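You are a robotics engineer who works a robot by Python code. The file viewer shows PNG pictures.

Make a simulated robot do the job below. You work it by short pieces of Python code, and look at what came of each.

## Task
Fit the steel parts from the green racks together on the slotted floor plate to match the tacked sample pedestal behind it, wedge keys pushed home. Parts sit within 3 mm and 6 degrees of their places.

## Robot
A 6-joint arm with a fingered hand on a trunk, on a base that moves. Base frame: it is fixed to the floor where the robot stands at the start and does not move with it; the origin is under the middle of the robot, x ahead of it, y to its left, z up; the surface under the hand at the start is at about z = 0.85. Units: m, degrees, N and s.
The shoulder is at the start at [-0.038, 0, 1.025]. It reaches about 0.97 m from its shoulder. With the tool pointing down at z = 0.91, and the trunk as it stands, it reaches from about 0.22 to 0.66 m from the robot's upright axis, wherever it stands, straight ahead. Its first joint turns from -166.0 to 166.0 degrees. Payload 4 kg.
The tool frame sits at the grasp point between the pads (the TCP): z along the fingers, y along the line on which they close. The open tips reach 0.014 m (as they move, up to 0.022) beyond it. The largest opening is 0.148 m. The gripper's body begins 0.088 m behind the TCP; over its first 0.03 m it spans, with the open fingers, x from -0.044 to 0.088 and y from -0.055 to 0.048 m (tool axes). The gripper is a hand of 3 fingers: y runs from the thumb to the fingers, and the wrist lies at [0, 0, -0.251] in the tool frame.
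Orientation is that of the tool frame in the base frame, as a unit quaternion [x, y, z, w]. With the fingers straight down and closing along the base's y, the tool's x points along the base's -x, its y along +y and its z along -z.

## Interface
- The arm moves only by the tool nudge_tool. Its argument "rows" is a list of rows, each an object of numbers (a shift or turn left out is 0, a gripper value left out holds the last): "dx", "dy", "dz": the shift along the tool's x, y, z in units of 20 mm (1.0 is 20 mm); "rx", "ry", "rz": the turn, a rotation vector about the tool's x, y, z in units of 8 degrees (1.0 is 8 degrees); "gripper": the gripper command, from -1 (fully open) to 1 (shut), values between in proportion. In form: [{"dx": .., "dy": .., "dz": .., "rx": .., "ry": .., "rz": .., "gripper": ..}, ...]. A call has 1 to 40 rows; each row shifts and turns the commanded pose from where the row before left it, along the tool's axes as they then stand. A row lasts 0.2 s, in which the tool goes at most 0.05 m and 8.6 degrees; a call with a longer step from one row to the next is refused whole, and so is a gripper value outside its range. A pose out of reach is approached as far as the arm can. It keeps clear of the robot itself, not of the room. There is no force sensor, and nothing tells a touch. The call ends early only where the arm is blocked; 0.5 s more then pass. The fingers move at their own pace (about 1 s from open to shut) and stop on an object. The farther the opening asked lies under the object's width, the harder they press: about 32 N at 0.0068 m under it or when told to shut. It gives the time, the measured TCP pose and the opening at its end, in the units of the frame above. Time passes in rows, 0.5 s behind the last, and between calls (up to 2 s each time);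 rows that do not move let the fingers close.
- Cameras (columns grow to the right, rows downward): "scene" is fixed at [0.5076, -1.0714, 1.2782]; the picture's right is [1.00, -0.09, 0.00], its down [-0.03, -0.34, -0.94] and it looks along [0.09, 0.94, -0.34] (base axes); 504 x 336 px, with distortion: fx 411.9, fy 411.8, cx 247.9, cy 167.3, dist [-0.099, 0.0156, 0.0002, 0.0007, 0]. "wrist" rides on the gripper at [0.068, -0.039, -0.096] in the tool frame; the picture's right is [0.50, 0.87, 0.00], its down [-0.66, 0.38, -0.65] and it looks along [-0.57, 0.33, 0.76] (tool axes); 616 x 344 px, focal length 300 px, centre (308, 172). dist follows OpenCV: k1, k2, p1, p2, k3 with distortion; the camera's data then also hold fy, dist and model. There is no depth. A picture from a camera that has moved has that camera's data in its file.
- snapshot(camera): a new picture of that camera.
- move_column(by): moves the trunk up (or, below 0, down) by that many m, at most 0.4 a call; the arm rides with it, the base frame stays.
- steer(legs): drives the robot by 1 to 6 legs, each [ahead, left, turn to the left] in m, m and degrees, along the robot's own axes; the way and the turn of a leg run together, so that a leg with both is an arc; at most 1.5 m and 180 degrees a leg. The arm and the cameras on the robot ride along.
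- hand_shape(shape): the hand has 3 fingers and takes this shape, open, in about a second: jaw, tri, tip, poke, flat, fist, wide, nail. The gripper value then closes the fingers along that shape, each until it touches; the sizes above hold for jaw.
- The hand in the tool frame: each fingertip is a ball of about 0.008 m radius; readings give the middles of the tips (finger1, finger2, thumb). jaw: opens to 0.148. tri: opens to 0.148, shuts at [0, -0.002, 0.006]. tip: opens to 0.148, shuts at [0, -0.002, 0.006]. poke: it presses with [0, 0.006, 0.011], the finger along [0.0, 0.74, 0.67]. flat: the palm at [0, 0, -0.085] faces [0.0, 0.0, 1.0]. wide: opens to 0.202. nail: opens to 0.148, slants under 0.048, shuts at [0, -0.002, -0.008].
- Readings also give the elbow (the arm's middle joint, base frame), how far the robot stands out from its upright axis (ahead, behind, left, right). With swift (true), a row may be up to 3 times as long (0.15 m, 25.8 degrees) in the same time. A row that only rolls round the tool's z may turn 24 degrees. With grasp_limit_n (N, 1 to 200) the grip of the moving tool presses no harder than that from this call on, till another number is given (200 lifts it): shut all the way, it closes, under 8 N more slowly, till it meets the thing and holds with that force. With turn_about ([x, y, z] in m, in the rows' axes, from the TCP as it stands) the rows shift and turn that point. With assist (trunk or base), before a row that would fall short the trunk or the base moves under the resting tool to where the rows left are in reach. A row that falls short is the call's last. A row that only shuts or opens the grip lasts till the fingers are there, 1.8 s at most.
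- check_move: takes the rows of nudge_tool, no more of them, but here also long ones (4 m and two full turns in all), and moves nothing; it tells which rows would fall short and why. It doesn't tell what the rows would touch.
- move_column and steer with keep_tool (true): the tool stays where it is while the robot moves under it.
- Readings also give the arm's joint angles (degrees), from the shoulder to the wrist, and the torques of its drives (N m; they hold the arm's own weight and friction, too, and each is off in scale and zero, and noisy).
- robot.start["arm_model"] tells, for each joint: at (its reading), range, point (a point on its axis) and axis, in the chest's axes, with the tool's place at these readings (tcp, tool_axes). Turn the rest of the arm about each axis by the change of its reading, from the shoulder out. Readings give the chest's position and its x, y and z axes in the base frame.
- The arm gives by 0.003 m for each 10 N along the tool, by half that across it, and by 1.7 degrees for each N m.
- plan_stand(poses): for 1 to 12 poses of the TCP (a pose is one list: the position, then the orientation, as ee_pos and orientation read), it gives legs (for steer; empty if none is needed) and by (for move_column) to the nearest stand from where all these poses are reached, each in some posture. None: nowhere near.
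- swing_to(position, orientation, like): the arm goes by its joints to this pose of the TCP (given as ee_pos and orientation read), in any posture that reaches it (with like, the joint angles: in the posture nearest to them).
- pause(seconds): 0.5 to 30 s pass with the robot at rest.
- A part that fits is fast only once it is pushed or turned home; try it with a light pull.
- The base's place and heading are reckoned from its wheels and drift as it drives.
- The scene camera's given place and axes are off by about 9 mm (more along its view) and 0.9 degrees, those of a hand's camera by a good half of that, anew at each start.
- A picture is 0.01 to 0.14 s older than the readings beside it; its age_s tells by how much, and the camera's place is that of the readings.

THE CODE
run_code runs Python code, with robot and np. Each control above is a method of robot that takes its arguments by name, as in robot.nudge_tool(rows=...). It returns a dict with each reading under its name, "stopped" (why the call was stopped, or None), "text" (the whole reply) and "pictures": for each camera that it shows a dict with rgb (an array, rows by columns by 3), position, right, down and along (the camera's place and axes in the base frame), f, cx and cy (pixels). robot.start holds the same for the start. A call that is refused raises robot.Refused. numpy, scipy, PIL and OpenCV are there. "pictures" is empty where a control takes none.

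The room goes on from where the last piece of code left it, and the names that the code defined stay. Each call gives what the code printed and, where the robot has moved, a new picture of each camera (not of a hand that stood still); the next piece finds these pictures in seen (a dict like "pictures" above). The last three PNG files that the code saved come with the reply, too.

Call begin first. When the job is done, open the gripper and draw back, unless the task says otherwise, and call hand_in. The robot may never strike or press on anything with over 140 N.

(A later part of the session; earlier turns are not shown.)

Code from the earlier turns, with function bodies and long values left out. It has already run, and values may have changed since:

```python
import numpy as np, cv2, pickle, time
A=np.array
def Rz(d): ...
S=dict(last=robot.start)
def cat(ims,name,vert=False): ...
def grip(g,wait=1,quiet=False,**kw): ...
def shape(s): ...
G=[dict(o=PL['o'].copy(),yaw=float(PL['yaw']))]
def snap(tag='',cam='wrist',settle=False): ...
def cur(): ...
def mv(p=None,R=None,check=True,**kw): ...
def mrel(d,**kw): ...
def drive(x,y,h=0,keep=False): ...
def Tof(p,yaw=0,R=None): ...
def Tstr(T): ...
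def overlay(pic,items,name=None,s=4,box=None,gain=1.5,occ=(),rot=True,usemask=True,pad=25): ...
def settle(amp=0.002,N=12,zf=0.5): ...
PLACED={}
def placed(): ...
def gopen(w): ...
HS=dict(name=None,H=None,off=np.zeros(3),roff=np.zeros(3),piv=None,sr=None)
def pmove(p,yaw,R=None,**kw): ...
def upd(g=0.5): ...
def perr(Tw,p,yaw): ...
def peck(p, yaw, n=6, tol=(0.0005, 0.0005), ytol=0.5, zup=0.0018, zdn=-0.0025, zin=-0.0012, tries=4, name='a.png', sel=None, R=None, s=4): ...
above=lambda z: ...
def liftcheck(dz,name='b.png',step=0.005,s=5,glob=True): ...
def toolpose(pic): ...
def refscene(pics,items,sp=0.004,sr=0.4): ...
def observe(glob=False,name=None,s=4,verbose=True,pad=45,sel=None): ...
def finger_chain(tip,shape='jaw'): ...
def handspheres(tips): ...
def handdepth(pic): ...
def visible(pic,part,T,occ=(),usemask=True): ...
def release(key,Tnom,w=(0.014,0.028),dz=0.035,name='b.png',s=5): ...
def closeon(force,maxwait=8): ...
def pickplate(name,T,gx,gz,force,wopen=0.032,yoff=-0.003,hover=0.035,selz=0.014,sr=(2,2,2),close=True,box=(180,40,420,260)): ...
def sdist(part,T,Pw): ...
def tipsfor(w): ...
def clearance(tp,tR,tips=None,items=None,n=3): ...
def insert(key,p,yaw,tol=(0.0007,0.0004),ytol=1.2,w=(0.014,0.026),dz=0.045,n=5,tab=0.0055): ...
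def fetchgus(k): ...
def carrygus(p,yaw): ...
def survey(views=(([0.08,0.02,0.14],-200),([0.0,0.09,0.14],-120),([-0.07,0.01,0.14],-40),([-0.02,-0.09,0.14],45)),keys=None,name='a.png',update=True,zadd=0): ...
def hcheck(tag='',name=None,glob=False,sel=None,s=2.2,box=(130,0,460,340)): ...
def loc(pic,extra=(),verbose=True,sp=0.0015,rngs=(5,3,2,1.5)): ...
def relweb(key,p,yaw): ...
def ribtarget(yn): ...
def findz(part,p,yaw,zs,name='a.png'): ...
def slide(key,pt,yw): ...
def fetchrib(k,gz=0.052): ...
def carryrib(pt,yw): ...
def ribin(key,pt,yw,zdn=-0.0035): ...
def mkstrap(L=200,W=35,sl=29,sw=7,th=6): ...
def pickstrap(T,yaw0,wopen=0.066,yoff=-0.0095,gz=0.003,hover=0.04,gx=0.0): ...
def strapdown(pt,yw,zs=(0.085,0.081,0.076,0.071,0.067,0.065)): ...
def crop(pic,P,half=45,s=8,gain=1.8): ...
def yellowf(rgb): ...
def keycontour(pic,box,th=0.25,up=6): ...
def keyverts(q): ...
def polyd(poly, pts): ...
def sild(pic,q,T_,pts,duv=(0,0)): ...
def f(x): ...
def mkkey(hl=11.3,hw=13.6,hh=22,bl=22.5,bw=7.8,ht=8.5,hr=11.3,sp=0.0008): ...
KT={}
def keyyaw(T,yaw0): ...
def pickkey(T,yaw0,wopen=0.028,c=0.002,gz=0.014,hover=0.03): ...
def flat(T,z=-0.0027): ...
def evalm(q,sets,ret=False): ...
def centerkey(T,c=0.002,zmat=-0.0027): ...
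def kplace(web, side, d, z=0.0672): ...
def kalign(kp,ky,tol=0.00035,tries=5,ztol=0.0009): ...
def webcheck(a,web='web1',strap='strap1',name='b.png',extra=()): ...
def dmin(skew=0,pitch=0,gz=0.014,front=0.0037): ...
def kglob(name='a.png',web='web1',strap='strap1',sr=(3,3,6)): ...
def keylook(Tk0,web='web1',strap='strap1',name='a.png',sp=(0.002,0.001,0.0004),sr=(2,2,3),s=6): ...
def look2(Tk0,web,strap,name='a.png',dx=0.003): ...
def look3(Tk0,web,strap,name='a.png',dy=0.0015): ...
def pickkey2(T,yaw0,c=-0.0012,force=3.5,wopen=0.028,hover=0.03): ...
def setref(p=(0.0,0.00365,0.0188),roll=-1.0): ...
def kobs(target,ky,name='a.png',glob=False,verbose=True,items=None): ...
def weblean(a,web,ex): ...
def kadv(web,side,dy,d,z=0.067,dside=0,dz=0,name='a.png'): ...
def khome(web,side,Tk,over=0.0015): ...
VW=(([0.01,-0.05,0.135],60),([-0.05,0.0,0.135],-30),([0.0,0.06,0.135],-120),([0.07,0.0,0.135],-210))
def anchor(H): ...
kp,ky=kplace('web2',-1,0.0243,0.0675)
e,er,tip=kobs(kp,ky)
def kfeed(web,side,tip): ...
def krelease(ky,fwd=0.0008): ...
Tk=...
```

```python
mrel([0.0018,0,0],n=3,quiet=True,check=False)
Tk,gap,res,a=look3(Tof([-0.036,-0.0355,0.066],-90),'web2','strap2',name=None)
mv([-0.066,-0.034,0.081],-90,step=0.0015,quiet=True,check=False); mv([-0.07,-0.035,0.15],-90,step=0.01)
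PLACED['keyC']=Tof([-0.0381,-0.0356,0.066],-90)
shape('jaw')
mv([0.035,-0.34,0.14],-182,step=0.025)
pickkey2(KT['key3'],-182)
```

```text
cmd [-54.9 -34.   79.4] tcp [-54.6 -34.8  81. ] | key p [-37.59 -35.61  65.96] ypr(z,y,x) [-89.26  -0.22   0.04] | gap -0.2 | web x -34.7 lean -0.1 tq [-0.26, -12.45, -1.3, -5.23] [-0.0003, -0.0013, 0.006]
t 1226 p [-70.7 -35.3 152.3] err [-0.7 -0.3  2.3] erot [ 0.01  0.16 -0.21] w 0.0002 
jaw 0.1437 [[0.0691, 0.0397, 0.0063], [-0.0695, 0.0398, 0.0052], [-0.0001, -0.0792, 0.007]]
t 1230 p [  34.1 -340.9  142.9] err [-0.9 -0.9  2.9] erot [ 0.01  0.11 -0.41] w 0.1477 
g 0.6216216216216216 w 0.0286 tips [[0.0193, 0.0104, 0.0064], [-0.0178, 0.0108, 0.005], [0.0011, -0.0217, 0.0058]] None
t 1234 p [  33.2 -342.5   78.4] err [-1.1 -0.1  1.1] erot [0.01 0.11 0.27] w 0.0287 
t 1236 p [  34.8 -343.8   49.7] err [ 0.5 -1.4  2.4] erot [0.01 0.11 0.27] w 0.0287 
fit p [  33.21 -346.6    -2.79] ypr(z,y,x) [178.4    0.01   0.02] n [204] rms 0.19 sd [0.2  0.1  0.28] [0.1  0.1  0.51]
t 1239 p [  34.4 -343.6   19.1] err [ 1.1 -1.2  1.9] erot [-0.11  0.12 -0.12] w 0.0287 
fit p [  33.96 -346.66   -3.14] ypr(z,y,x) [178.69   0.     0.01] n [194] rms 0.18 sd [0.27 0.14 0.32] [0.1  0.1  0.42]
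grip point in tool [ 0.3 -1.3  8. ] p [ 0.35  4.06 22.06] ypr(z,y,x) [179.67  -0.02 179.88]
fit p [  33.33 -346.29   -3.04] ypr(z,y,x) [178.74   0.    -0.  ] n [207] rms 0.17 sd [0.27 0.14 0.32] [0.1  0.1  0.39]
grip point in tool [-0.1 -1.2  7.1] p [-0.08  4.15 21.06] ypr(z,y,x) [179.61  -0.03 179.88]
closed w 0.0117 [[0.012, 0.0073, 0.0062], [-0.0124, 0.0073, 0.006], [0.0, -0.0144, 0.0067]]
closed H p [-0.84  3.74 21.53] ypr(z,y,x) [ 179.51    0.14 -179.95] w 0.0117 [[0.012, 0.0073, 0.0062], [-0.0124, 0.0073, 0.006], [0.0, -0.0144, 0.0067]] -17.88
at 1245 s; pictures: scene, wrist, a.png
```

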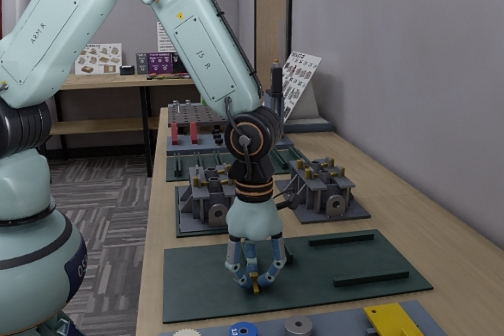

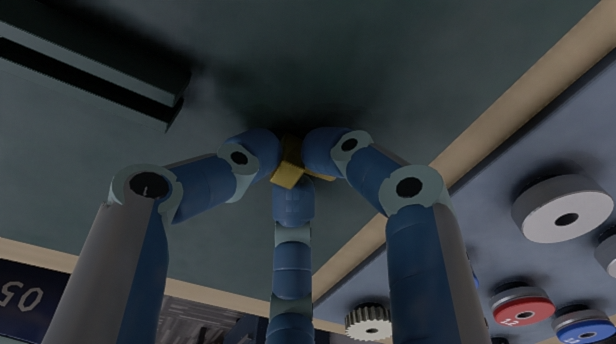

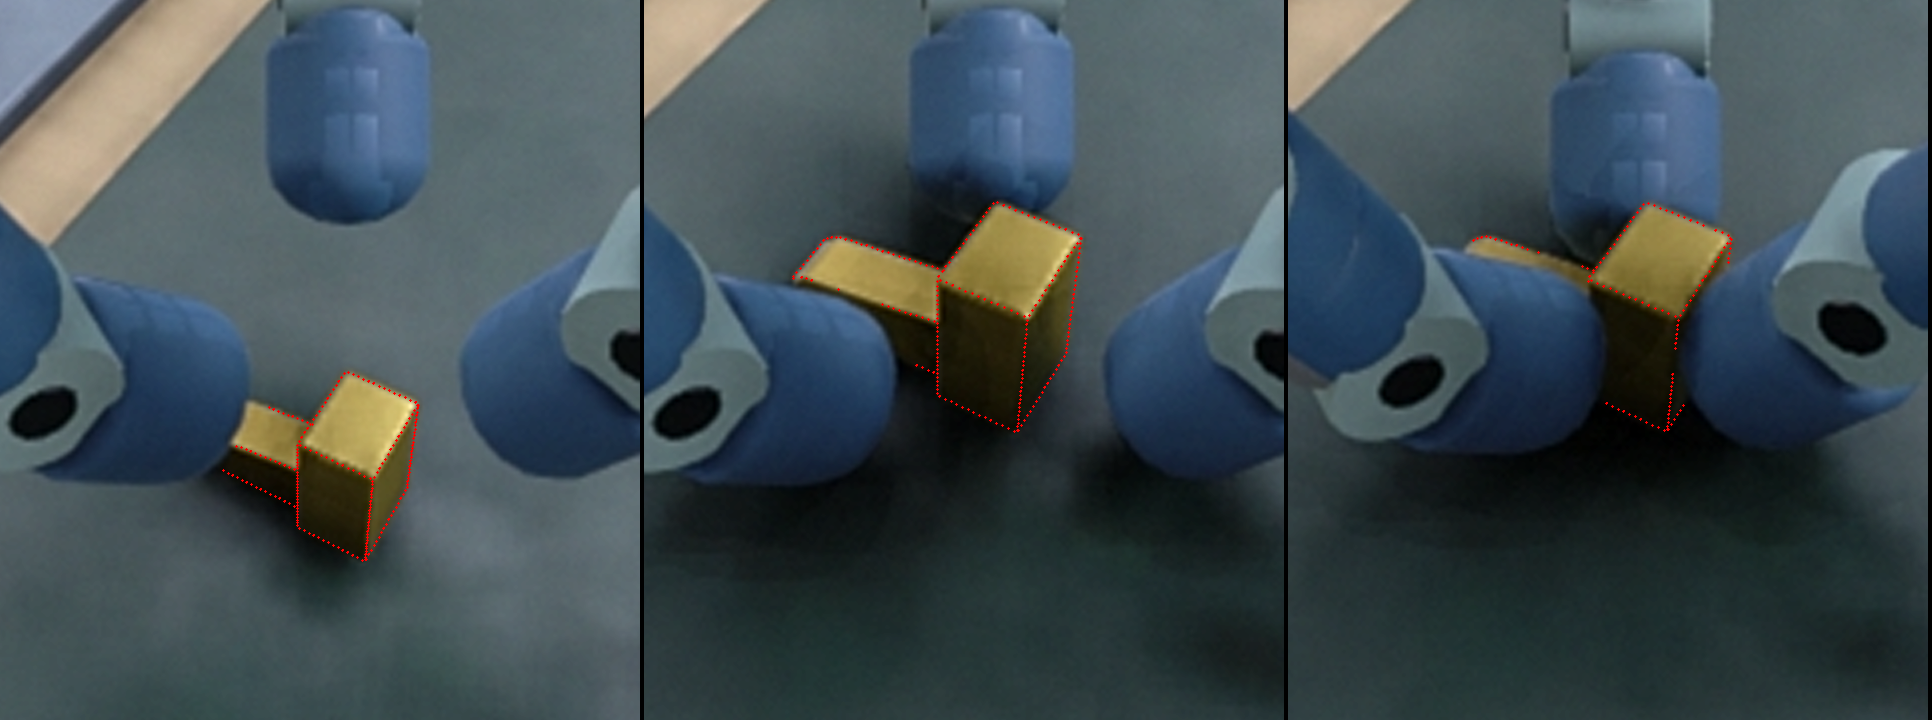

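```python
HS['Href']=anchor(HS['H']); HS['H']=HS['Href']; print(Tstr(HS['Href']))
PLACED['web2']=Tof([-0.0348,-0.00040,0.0],90.08)
HS['sr']=[1.5,1.5,3]
mrel([0,0,0.012],step=0.004); hcheck('12mm',glob=True)
mrel([0,0,0.11],step=0.015); mv(None,-90,astep=6); hcheck('turned',glob=True)
mv([-0.08,0.035,0.138],-90,step=0.018); hcheck('over',name='b.png',glob=True,s=4,box=(220,60,380,240))
HS['Href']=(HS['Href'][0],HS['H'][1]); HS['H']=HS['Href']
HS['off']=np.zeros(3); HS['roff']=np.zeros(3)
kp,ky=kplace('web2',1,0.030,0.078)
pmove(kp+[0,0,0.02],ky,step=0.01); pmove(kp,ky,step=0.005); settle(0.001,8)
kobs(kp,ky,None); kobs(kp,ky,None); upd(1.0)
kp,ky=kplace('web2',1,0.027,0.070); pmove(kp,ky,step=0.003,quiet=True); kobs(kp,ky,None); upd(0.5)
kp,ky=kplace('web2',1,0.0243,0.0675); print(kalign(kp,ky)); e,er,tip=kobs(kp,ky); print(S['last']['joint angles'])
```

```text
p [-0.27  3.45 20.76] ypr(z,y,x) [ 179.51    0.14 -179.95]
t 1246 p [  33.8 -344.    30.4] err [ 0.3 -1.7  2.6] erot [-0.22  0.13 -0.01] w 0.0117 
12mm H p [-0.75  3.8  21.52] ypr(z,y,x) [ 179.41   -0.11 -179.76] w 0.0117 [[0.012, 0.0073, 0.0062], [-0.0124, 0.0073, 0.006], [0.0, -0.0144, 0.0067]] -17.89
t 1248 p [  31.9 -343.2  142.7] err [-1.7 -0.8  4.9] erot [-0.22  0.13 -0.12] w 0.0117 
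t 1251 p [  34.5 -342.8  142.1] err [ 1.  -0.5  4.3] erot [-0.24  0.09 -0.05] w 0.0117 
turned H p [-0.49  3.93 21.57] ypr(z,y,x) [ 178.51   -1.14 -179.39] w 0.0117 [[0.012, 0.0073, 0.0062], [-0.0124, 0.0073, 0.006], [0.0, -0.0144, 0.0067]] -16.08
t 1256 p [-79.6  36.6 139.8] err [0.4 1.6 1.8] erot [-0.32  0.01 -0.21] w 0.0113 
over H p [ 0.23  3.73 20.92] ypr(z,y,x) [ 178.2    -1.29 -179.8 ] w 0.0113 [[0.012, 0.0073, 0.0062], [-0.0124, 0.0073, 0.006], [-0.0001, -0.0137, 0.0059]] -11.44
t 1257 p [-71.6  36.  121.1] err [-0.4  0.5  2.3] erot [0.02 0.2  0.13] w 0.0109 
t 1258 p [-71.3  35.4 102.4] err [-0.1  0.   3.6] erot [0.02 0.2  0.21] w 0.0109 
 err(side,fwd,up) [-0.58  1.74  1.92] tip [-0.76  1.74  1.51] rot [-1.   0.1  0.5] H p [-0.06  3.96 20.9 ] ypr(z,y,x) [177.89  -1.35 179.49] (14.3, 'web2', 'f1.0.2') -4.49
 err(side,fwd,up) [-0.69  1.89  1.81] tip [-0.87  1.89  1.38] rot [-1.1  0.1  0.4] H p [ 0.07  4.11 21.01] ypr(z,y,x) [177.92  -1.36 179.42] (14.3, 'web2', 'f1.0.2') -4.49
 err(side,fwd,up) [-0.84 -0.24  0.63] tip [-0.76 -0.24  0.59] rot [-0.1 -0.1 -0.2] H p [ 0.14  4.15 21.08] ypr(z,y,x) [178.02  -1.39 179.41] (11.2, 'web2', 'f0.0.5') -4.15
 err(side,fwd,up) [-0.3  -0.05 -0.44] tip [-0.21 -0.05 -0.51] rot [-0.2 -0.  -0.2] H p [ 0.17  4.1  21.11] ypr(z,y,x) [178.1   -1.42 179.37] (7.6, 'strap2', 'f0.0.0') -4.37
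True
 err(side,fwd,up) [-0.33 -0.24 -0.5 ] tip [-0.27 -0.25 -0.77] rot [-0.7 -0.  -0.2] H p [ 0.2   3.91 21.18] ypr(z,y,x) [178.02  -1.44 178.83] (7.6, 'strap2', 'f0.0.0') -4.37
[-33.6, 12.4, 0.0, 128.3, -10.4, 33.7, 44.5]
at 1262 s; pictures: scene, wrist, b.png, a.png
```

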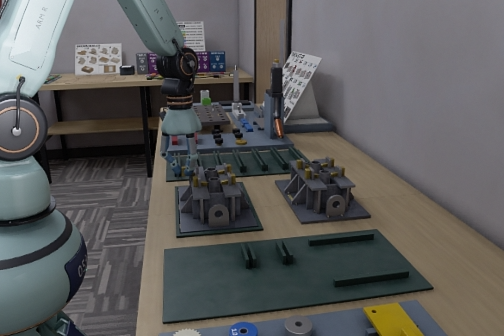

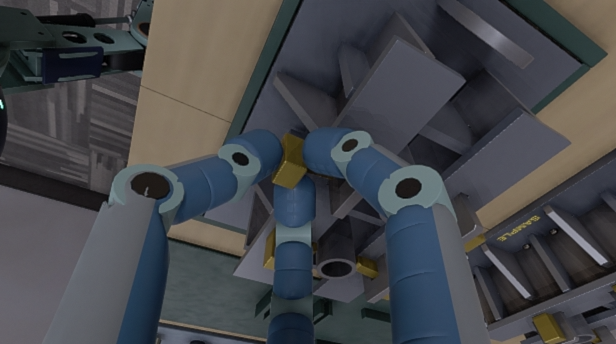

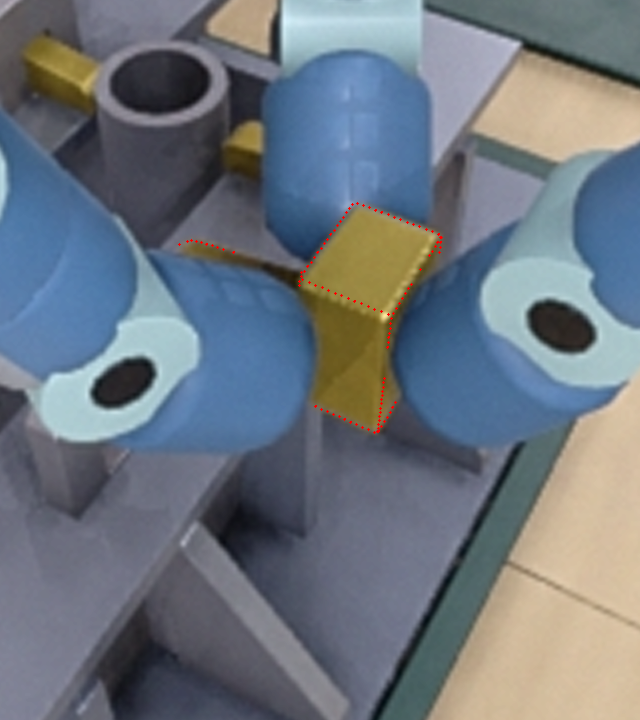

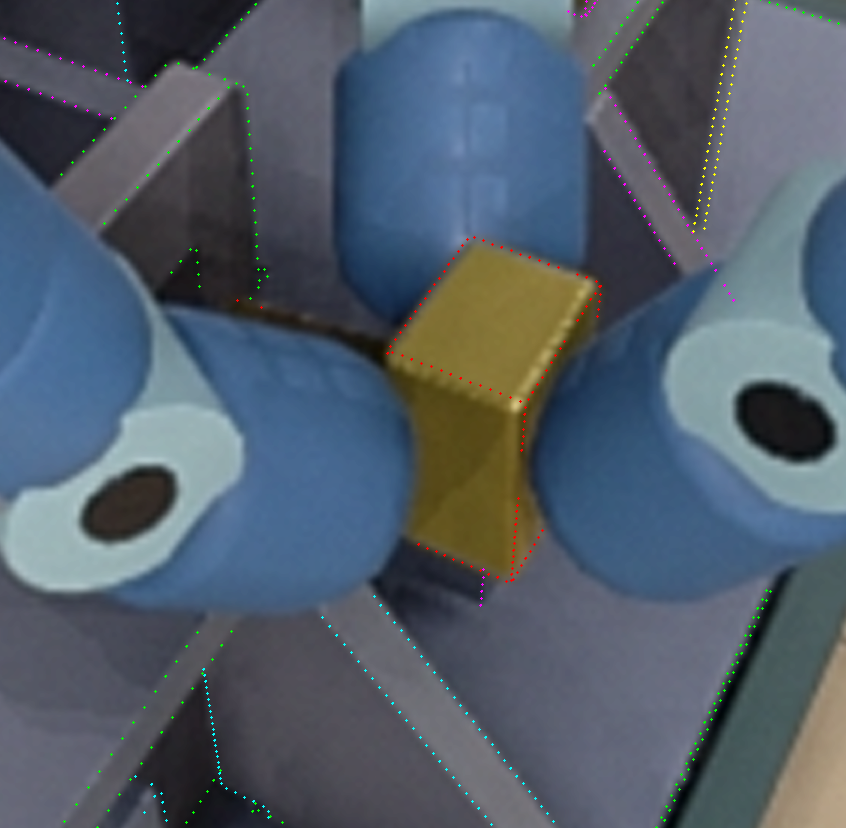

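```python
print(kfeed('web2',1,tip))
```

```text
err(side,fwd,up) [ 0.36 -1.67  0.7 ] tip [ 0.46 -1.67  0.71] rot [ 0.   0.  -0.3] H p [ 0.2   3.62 21.14] ypr(z,y,x) [178.09  -1.46 179.58] (4.1, 'web2', 'f0.0.5') -4.46
   web p [-34.76  -0.47  -0.17] ypr(z,y,x) [90.12  0.08  0.01] gap 21.0
 err(side,fwd,up) [-0.42 -0.09  0.23] tip [-0.12 -0.09  0.3 ] rot [ 0.2  0.1 -0.8] H p [ 0.13  3.6  21.08] ypr(z,y,x) [178.6   -1.53 179.74] (0.7, 'web2', 'f0.0.4') -4.84
   web p [-34.91  -0.47  -0.23] ypr(z,y,x) [90.12  0.1   0.1 ] gap 16.5
 err(side,fwd,up) [ 0.05 -0.18  0.18] tip [ 0.43 -0.18  0.29] rot [ 0.3  0.1 -1. ] H p [ 0.06  3.56 21.03] ypr(z,y,x) [178.82  -1.56 179.83] (-1.6, 'web2', 'f0.0.3') -4.82
   web p [-34.89  -0.41  -0.02] ypr(z,y,x) [90.11  0.03 -0.03] gap 14.0
True
at 1264 s; pictures: scene, wrist, a.png
```

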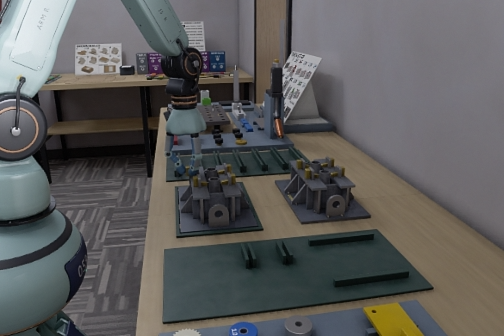

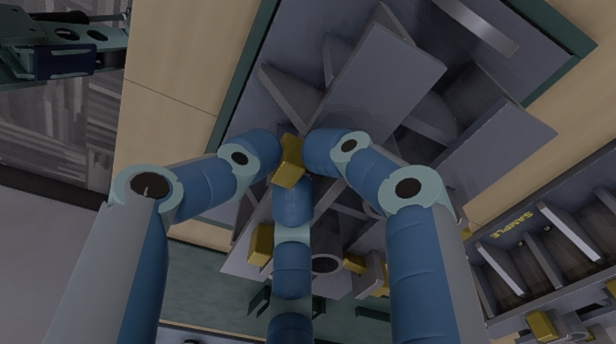

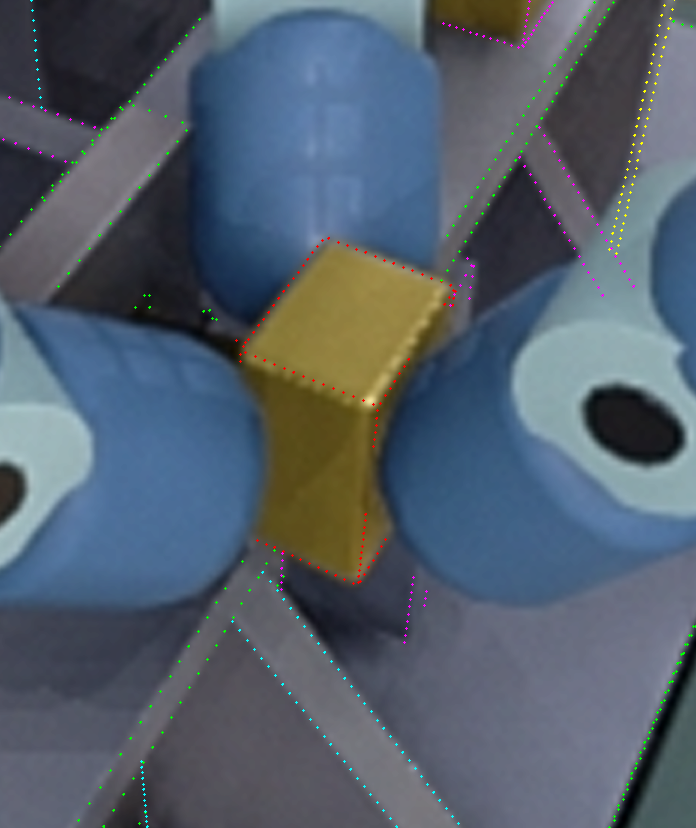

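```python
r_=kadv('web2',1,0.001,0.013,dz=-0.0006)
Tk=krelease(ky,0.0003)
```

```text
err(side,fwd,up) [ 1.57 -0.75 -0.84] tip [ 1.97 -0.76 -0.44] rot [ 1.   0.1 -1. ] H p [ 0.04  3.7  20.95] ypr(z,y,x) [ 178.91   -1.6  -179.55] (-2.6, 'web2', 'f0.0.4') -4.88
   web p [-34.91  -0.43  -0.06] ypr(z,y,x) [90.12  0.05  0.06] gap 13.6
fit p [-51.08  34.27  65.52] ypr(z,y,x) [-88.41  -1.56   1.15] n [165] rms 0.17 sd [0.25 0.12 0.36] [0.44 0.85 0.7 ]
at 1269 s; pictures: scene, wrist, a.png, b.png
```

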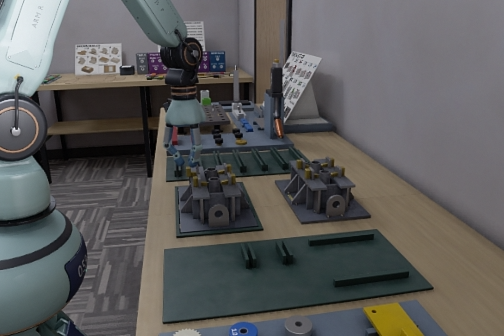

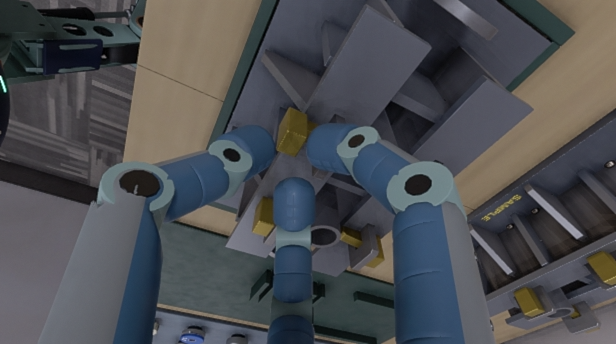

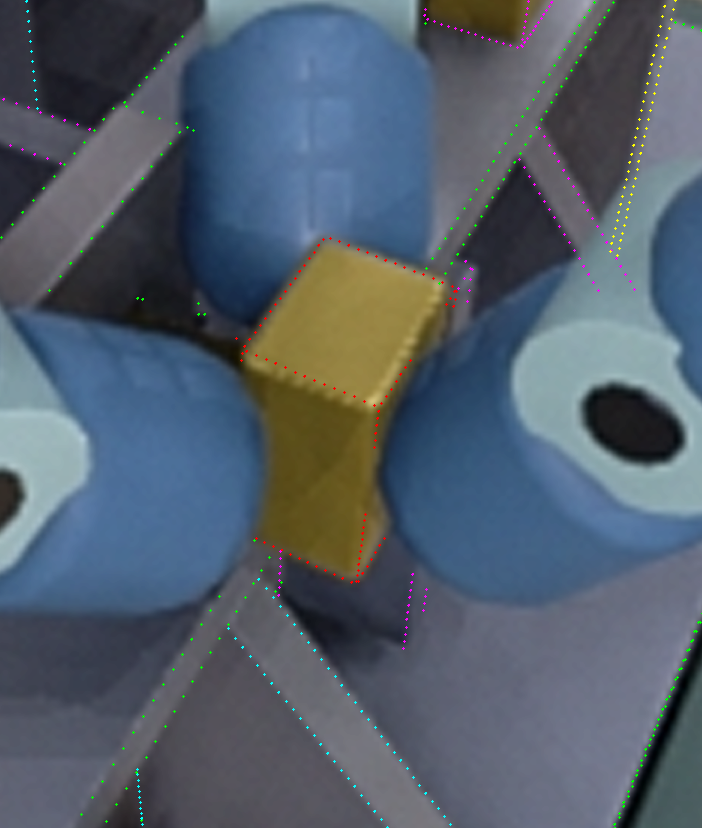

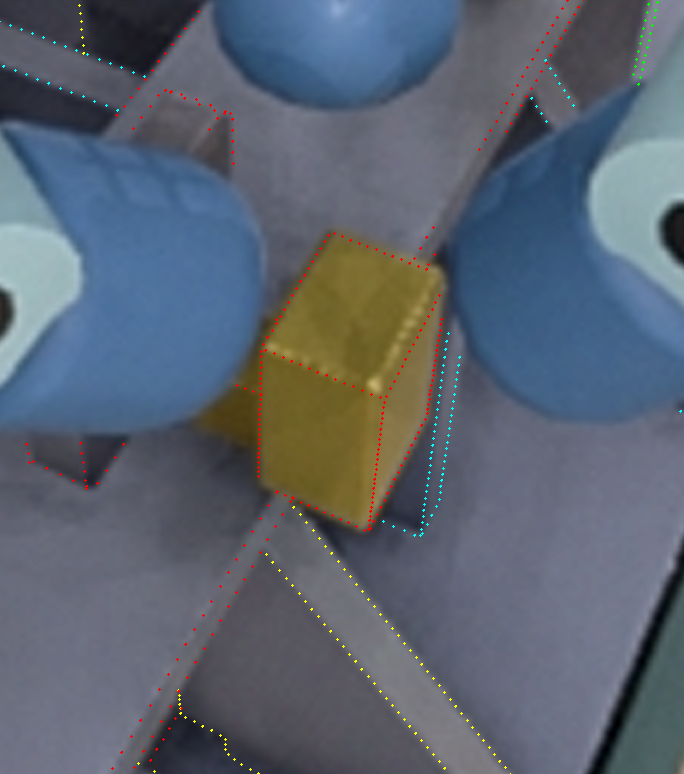

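```python
Tk,gap,ln=khome('web2',1,Tk)
mrel([0.0018,0,0],n=3,quiet=True,check=False)
Tk,gap,res,a=look3(Tof([-0.037,0.0346,0.066],-90),'web2','strap2',name='b.png')
```

```text
poke 0.0 [[0.0154, 0.007, -0.0306], [-0.0167, 0.0093, -0.0306], [0.0002, 0.0037, 0.0045]]
loc: true-cmd [ 1.8  -0.4   1.62] [-0.09  0.12 -0.02]
cmd [-69.8  34.8  79.4] tcp [-69.3  34.1  81.5] | key p [-50.51  34.49  65.93] ypr(z,y,x) [-89.62  -0.2   -0.06] | gap 13.5 | web x -34.7 lean 0.7 tq [-1.62, -13.38, -1.49, -4.43] [-0.0009, -0.0004, 0.0055]
cmd [-64.3  35.   79.2] tcp [-62.7  35.4  81.7] | key p [-43.9   34.82  65.82] ypr(z,y,x) [-90.75  -0.32   0.1 ] | gap 6.3 | web x -34.8 lean 0.3 tq [-1.67, -13.03, -1.4, -4.52] [-0.0009, -0.0004, 0.0055]
cmd [-60.4  34.6  78.9] tcp [-59.8  35.3  80.7] | key p [-40.79  34.84  65.82] ypr(z,y,x) [-90.67  -0.4    0.22] | gap 3.1 | web x -34.9 lean 0.3 tq [-1.23, -13.25, -1.46, -4.59] [-0.0009, -0.0004, 0.0055]
cmd [-58.4  34.2  79. ] tcp [-57.7  34.9  80.6] | key p [-38.84  34.66  65.87] ypr(z,y,x) [-90.33  -0.32   0.04] | gap 1.2 | web x -34.9 lean 0.3 tq [-1.18, -13.32, -1.53, -4.48] [-0.0009, -0.0004, 0.0055]
cmd [-56.2  34.   79.2] tcp [-55.2  34.4  81.7] | key p [-37.64  34.61  65.9 ] ypr(z,y,x) [-89.52  -0.33   0.09] | gap -0.1 | web x -34.9 lean 0.2 tq [-0.86, -13.38, -1.53, -4.98] [0.0007, -0.0008, 0.0061]
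cmd [-54.4  34.   79.2] tcp [-54.1  34.7  81.7] | key p [-37.37  34.73  65.94] ypr(z,y,x) [-89.52  -0.23  -0.07] | gap -0.2 | web x -35.0 lean 0.5 tq [-1.13, -13.52, -1.36, -5.28] [0.0007, -0.0008, 0.0061]
at 1283 s; pictures: scene, wrist, a.png, b.png
```

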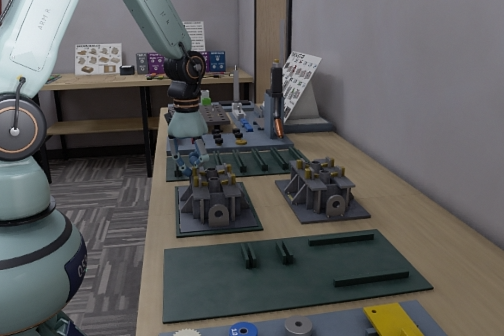

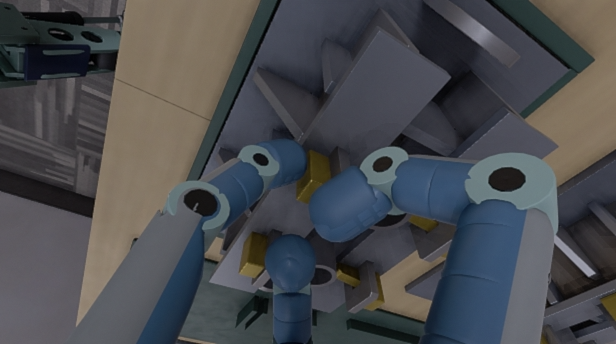

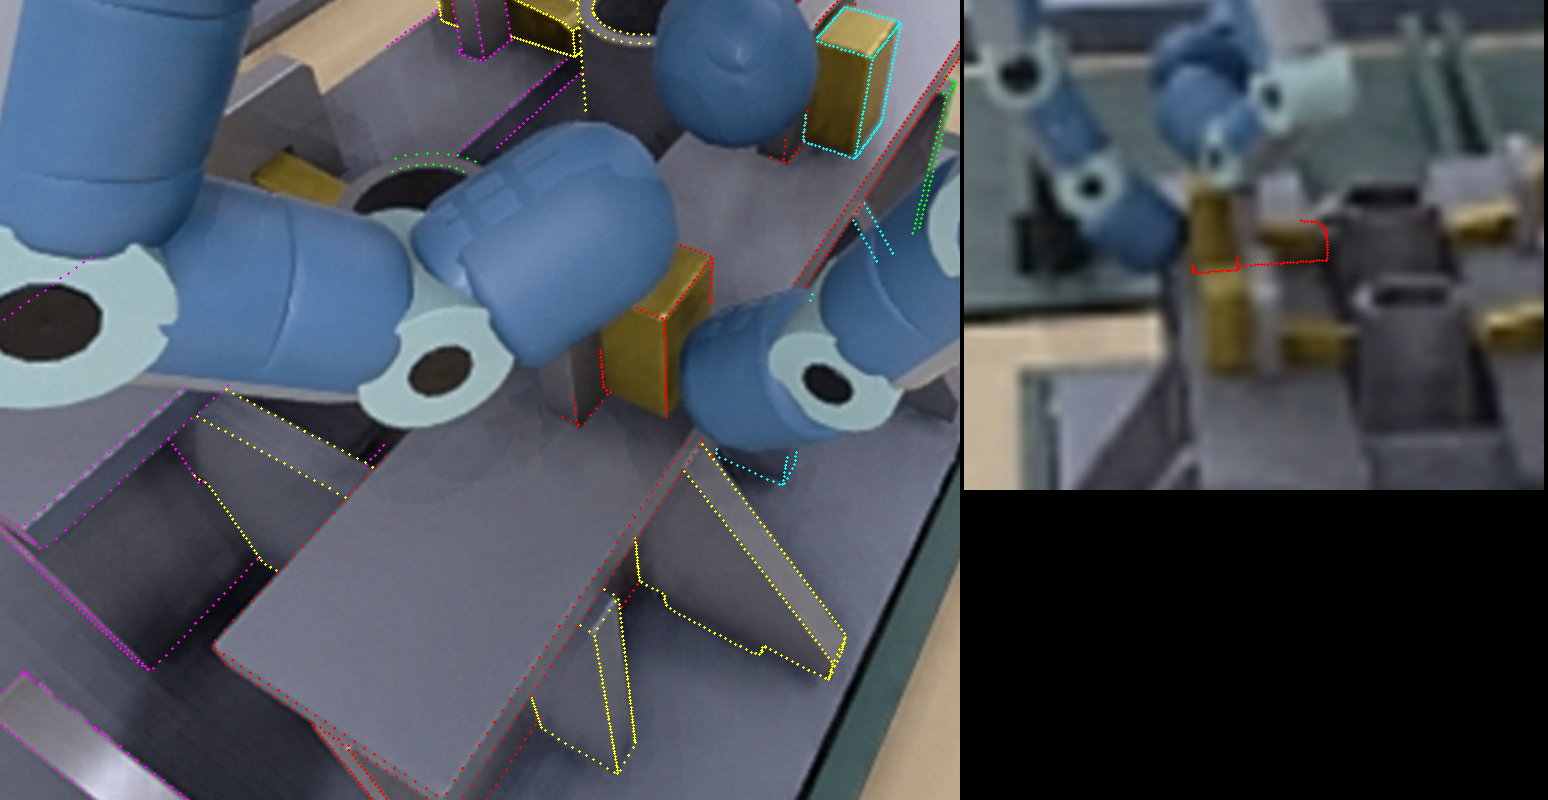

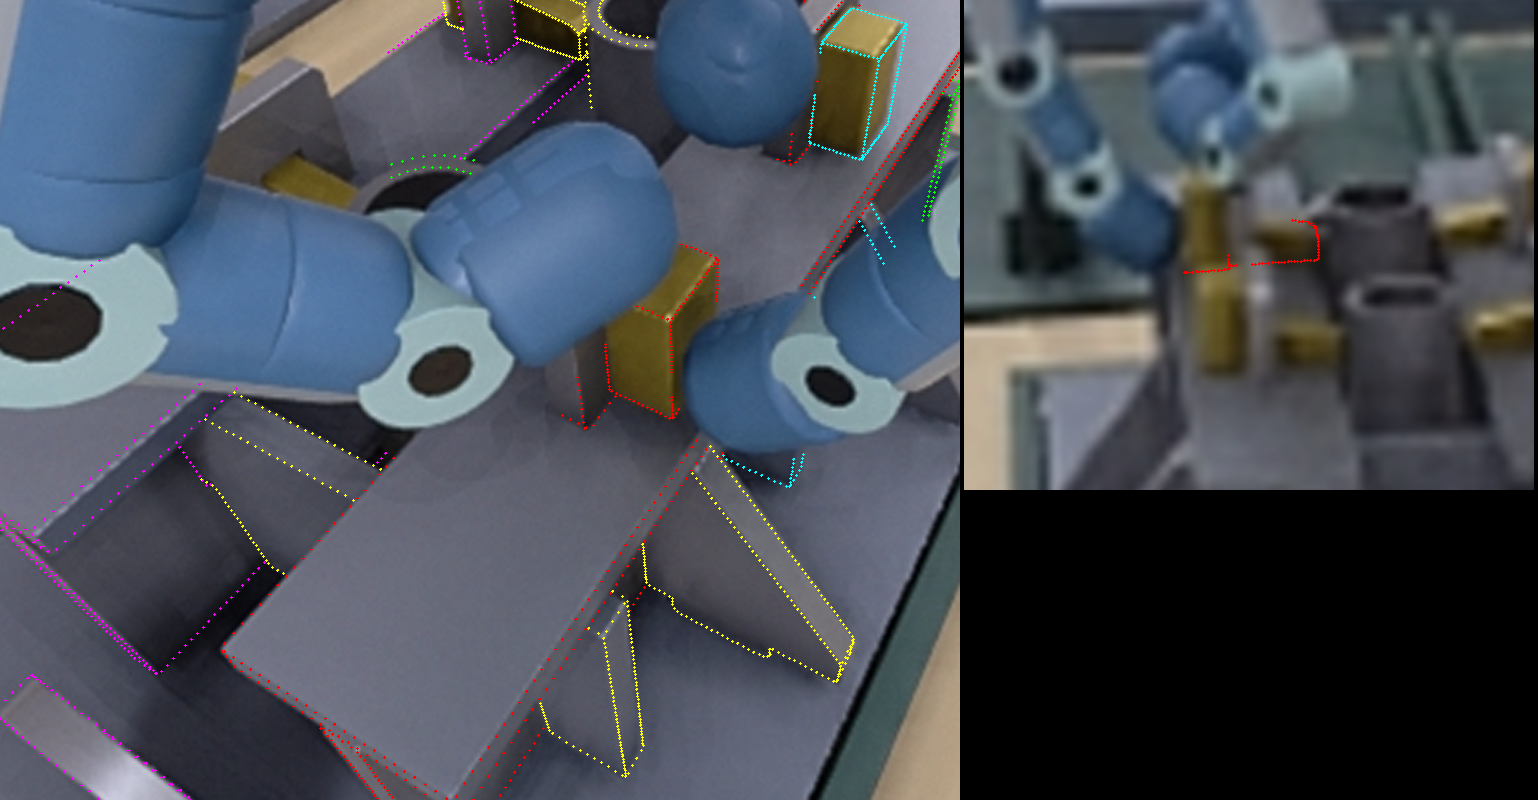

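```python
mv([-0.066,0.034,0.080],-90,step=0.0015,quiet=True,check=False); mv([-0.07,0.035,0.15],-90,step=0.01)
PLACED['keyD']=Tof([-0.0380,0.0346,0.066],-90)
shape('wide')
psA,out=survey(VW[::-1],None,'a.png',update=False)
```

```text
t 1287 p [-70.4  36.3 151.8] err [-0.4  1.3  1.8] erot [ 0.16 -0.01 -0.38] w 0.0 
wide 0.2001 [[0.0949, 0.054, -0.0117], [-0.0945, 0.0542, -0.0107], [0.0, -0.1071, -0.0129]]
loc: true-cmd [ 1.92 -0.36  2.61] [-0.1   0.08  0.03]
loc: true-cmd [ 0.78 -0.55  3.33] [-0.05  0.01  0.01]
loc: true-cmd [2.58 0.54 1.67] [ 0.03 -0.03  0.09]
loc: true-cmd [1.1  0.65 2.64] [0.12 0.06 0.04]
tube1 fit p [ 0.12 34.66 -4.57] ypr(z,y,x) [-0.    0.06  0.2 ] n [137, 213, 149, 180] rms 0.20 sd [0.13 0.36 0.09] [0.26 0.11 0.01]
tube2 fit p [  0.06 -34.26  -4.58] ypr(z,y,x) [-0.    0.04  0.14] n [141, 174, 149, 213] rms 0.20 sd [0.13 0.29 0.08] [0.21 0.1  0.01]
lug1 fit p [  -0.55 -116.15   -0.3 ] ypr(z,y,x) [-0.16  1.24 -0.52] n [104, 96, 92, 0] rms 0.20 sd [0.4  0.28 0.18] [0.43 0.82 0.34]
lug2 fit p [  0.62 116.75  -0.15] ypr(z,y,x) [178.99   0.09  -0.93] n [87, 0, 114, 114] rms 0.25 sd [0.5  0.29 0.18] [0.43 1.   0.37]
gus1 fit p [57.08 34.88  0.25] ypr(z,y,x) [-0.02 -0.4  -0.24] n [119, 68, 0, 64] rms 0.13 sd [0.24 0.47 0.39] [0.71 0.62 0.95]
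gus2 fit p [ 57.09 -34.93   0.14] ypr(z,y,x) [ 0.25 -0.28  0.11] n [142, 68, 0, 64] rms 0.14 sd [0.24 0.24 0.39] [0.42 0.65 0.46]
gus3 fit p [-56.64  34.84   0.18] ypr(z,y,x) [-179.55   -1.44    0.3 ] n [0, 46, 130, 52] rms 0.17 sd [0.27 0.2  0.41] [0.37 0.92 0.38]
gus4 fit p [-56.63 -34.62   0.38] ypr(z,y,x) [179.77  -1.5   -0.47] n [0, 48, 131, 54] rms 0.15 sd [0.22 0.18 0.35] [0.37 0.72 0.33]
web1 fit p [34.87  0.19 -0.06] ypr(z,y,x) [-89.79  -0.04  -0.09] n [271, 297, 336, 244] rms 0.22 sd [0.13 0.16 0.09] [0.12 0.1  0.05]
web2 fit p [-35.4   -0.61  -0.  ] ypr(z,y,x) [89.96  0.16  0.27] n [328, 304, 243, 238] rms 0.24 sd [0.12 0.21 0.08] [0.15 0.1  0.06]
rib1 fit p [  0.1  -69.91  -0.61] ypr(z,y,x) [179.98  -0.16  -0.26] n [134, 25, 163, 51] rms 0.13 sd [0.29 0.2  0.15] [0.21 0.32 0.16]
rib2 fit p [-0.12 69.44 -0.6 ] ypr(z,y,x) [ 0.48  0.23 -0.47] n [136, 51, 138, 31] rms 0.11 sd [0.32 0.18 0.13] [0.2  0.31 0.2 ]
rib3 fit p [-0.14 -0.27 -0.63] ypr(z,y,x) [0.36 0.37 0.09] n [171, 51, 165, 51] rms 0.22 sd [0.47 0.11 0.14] [0.14 0.52 0.07]
strap1 fit p [35.18  0.5  60.06] ypr(z,y,x) [-89.98   0.01  -0.11] n [445, 449, 377, 455] rms 0.16 sd [0.04 0.03 0.05] [0.2  0.04 0.02]
strap2 fit p [-35.22  -0.71  60.13] ypr(z,y,x) [90.15 -0.01 -0.29] n [378, 448, 427, 426] rms 0.23 sd [0.05 0.03 0.05] [0.21 0.04 0.03]
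keyA fit p [38.18 34.66 66.26] ypr(z,y,x) [89.75  0.99 -0.53] n [191, 184, 98, 184] rms 0.19 sd [0.09 0.08 0.08] [0.29 0.43 0.3 ]
keyB fit p [ 38.36 -34.67  66.15] ypr(z,y,x) [90.65 -0.91 -0.56] n [190, 184, 102, 181] rms 0.20 sd [0.09 0.08 0.08] [0.3  0.41 0.3 ]
keyC fit p [-37.88 -35.47  66.26] ypr(z,y,x) [-89.84   0.65  -1.29] n [106, 173, 180, 166] rms 0.22 sd [0.09 0.09 0.1 ] [0.35 0.44 0.31]
keyD fit p [-37.98  34.67  66.31] ypr(z,y,x) [-89.36  -1.02  -1.26] n [97, 175, 176, 181] rms 0.20 sd [0.09 0.09 0.09] [0.36 0.41 0.3 ]
at 1302 s; pictures: scene, wrist, a.png
```

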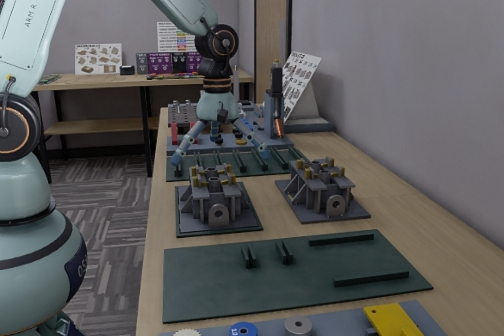

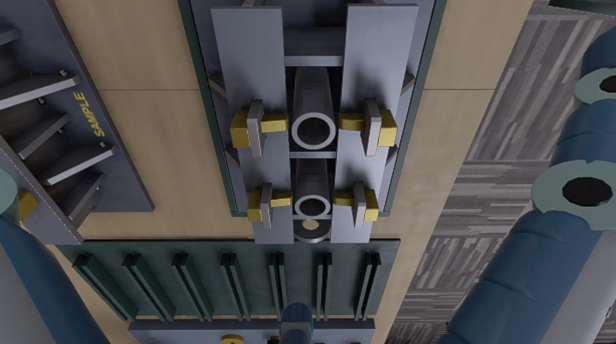

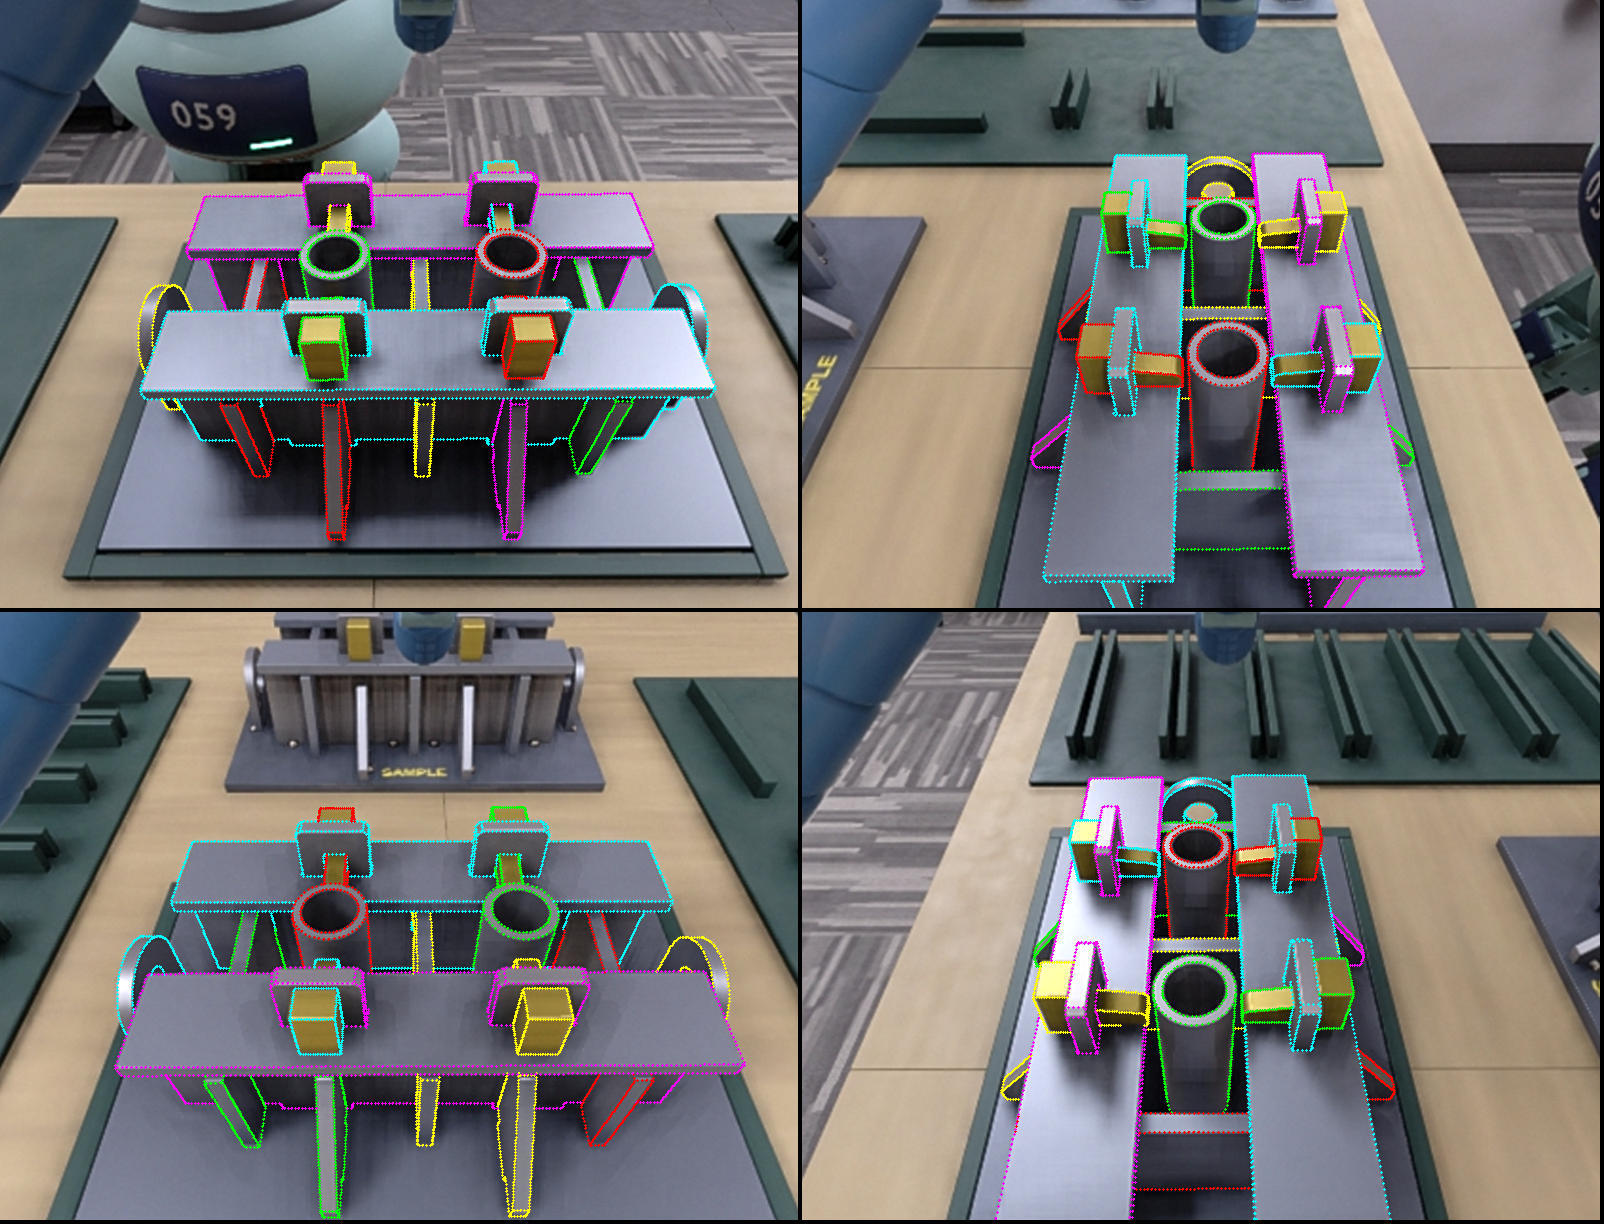

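```python
FINAL=dict(out)
mv([0.0,-0.05,0.20],60,step=0.02)
drive(-0.30,-0.03,0)
mv([0.01,-0.05,0.16],60,step=0.02); a=snap(settle=True); loc(a)
ep_plate=S['ep']
G.append(dict(o=G[ep_plate]['o']+Rz(G[ep_plate]['yaw']).apply([0.270,-0.001,0.0]),yaw=G[ep_plate]['yaw'])); S['ep']=len(G)-1
print(cur()[0])
psS=[]
for p,yaw in VW:
    mv(A(p)+[0,0,0.005],yaw,step=0.02,quiet=True); psS.append(snap('sample',settle=True))
mrel([-0.05,0,0.05],quiet=True)
S['ep']=ep_plate
ims=[overlay(a,placed(),None,s=1.9,box=(100,10,520,330)) for a in psS]
cat([cat(ims[i:i+2],None) for i in range(0,len(ims),2)],'a.png',True)
```

```text
t 1304 p [ -1.5 -49.3 201. ] err [-1.5  0.7  1. ] erot [-0.    0.26 -0.07] w 0.2017 
drove [-0.3   -0.027  0.542] None tool [0.0598 0.0851 0.2015]
t 1308 p [  9.1 -51.5 161.3] err [-0.9 -1.5  1.3] erot [-0.25 -0.26  0.09] w 0.2017 
loc: true-cmd [-0.11 -2.16  1.03] [ 0.02 -0.01  0.01]
[-0.26  -0.049  0.16 ]
at 1324 s; pictures: scene, wrist, a.png
```

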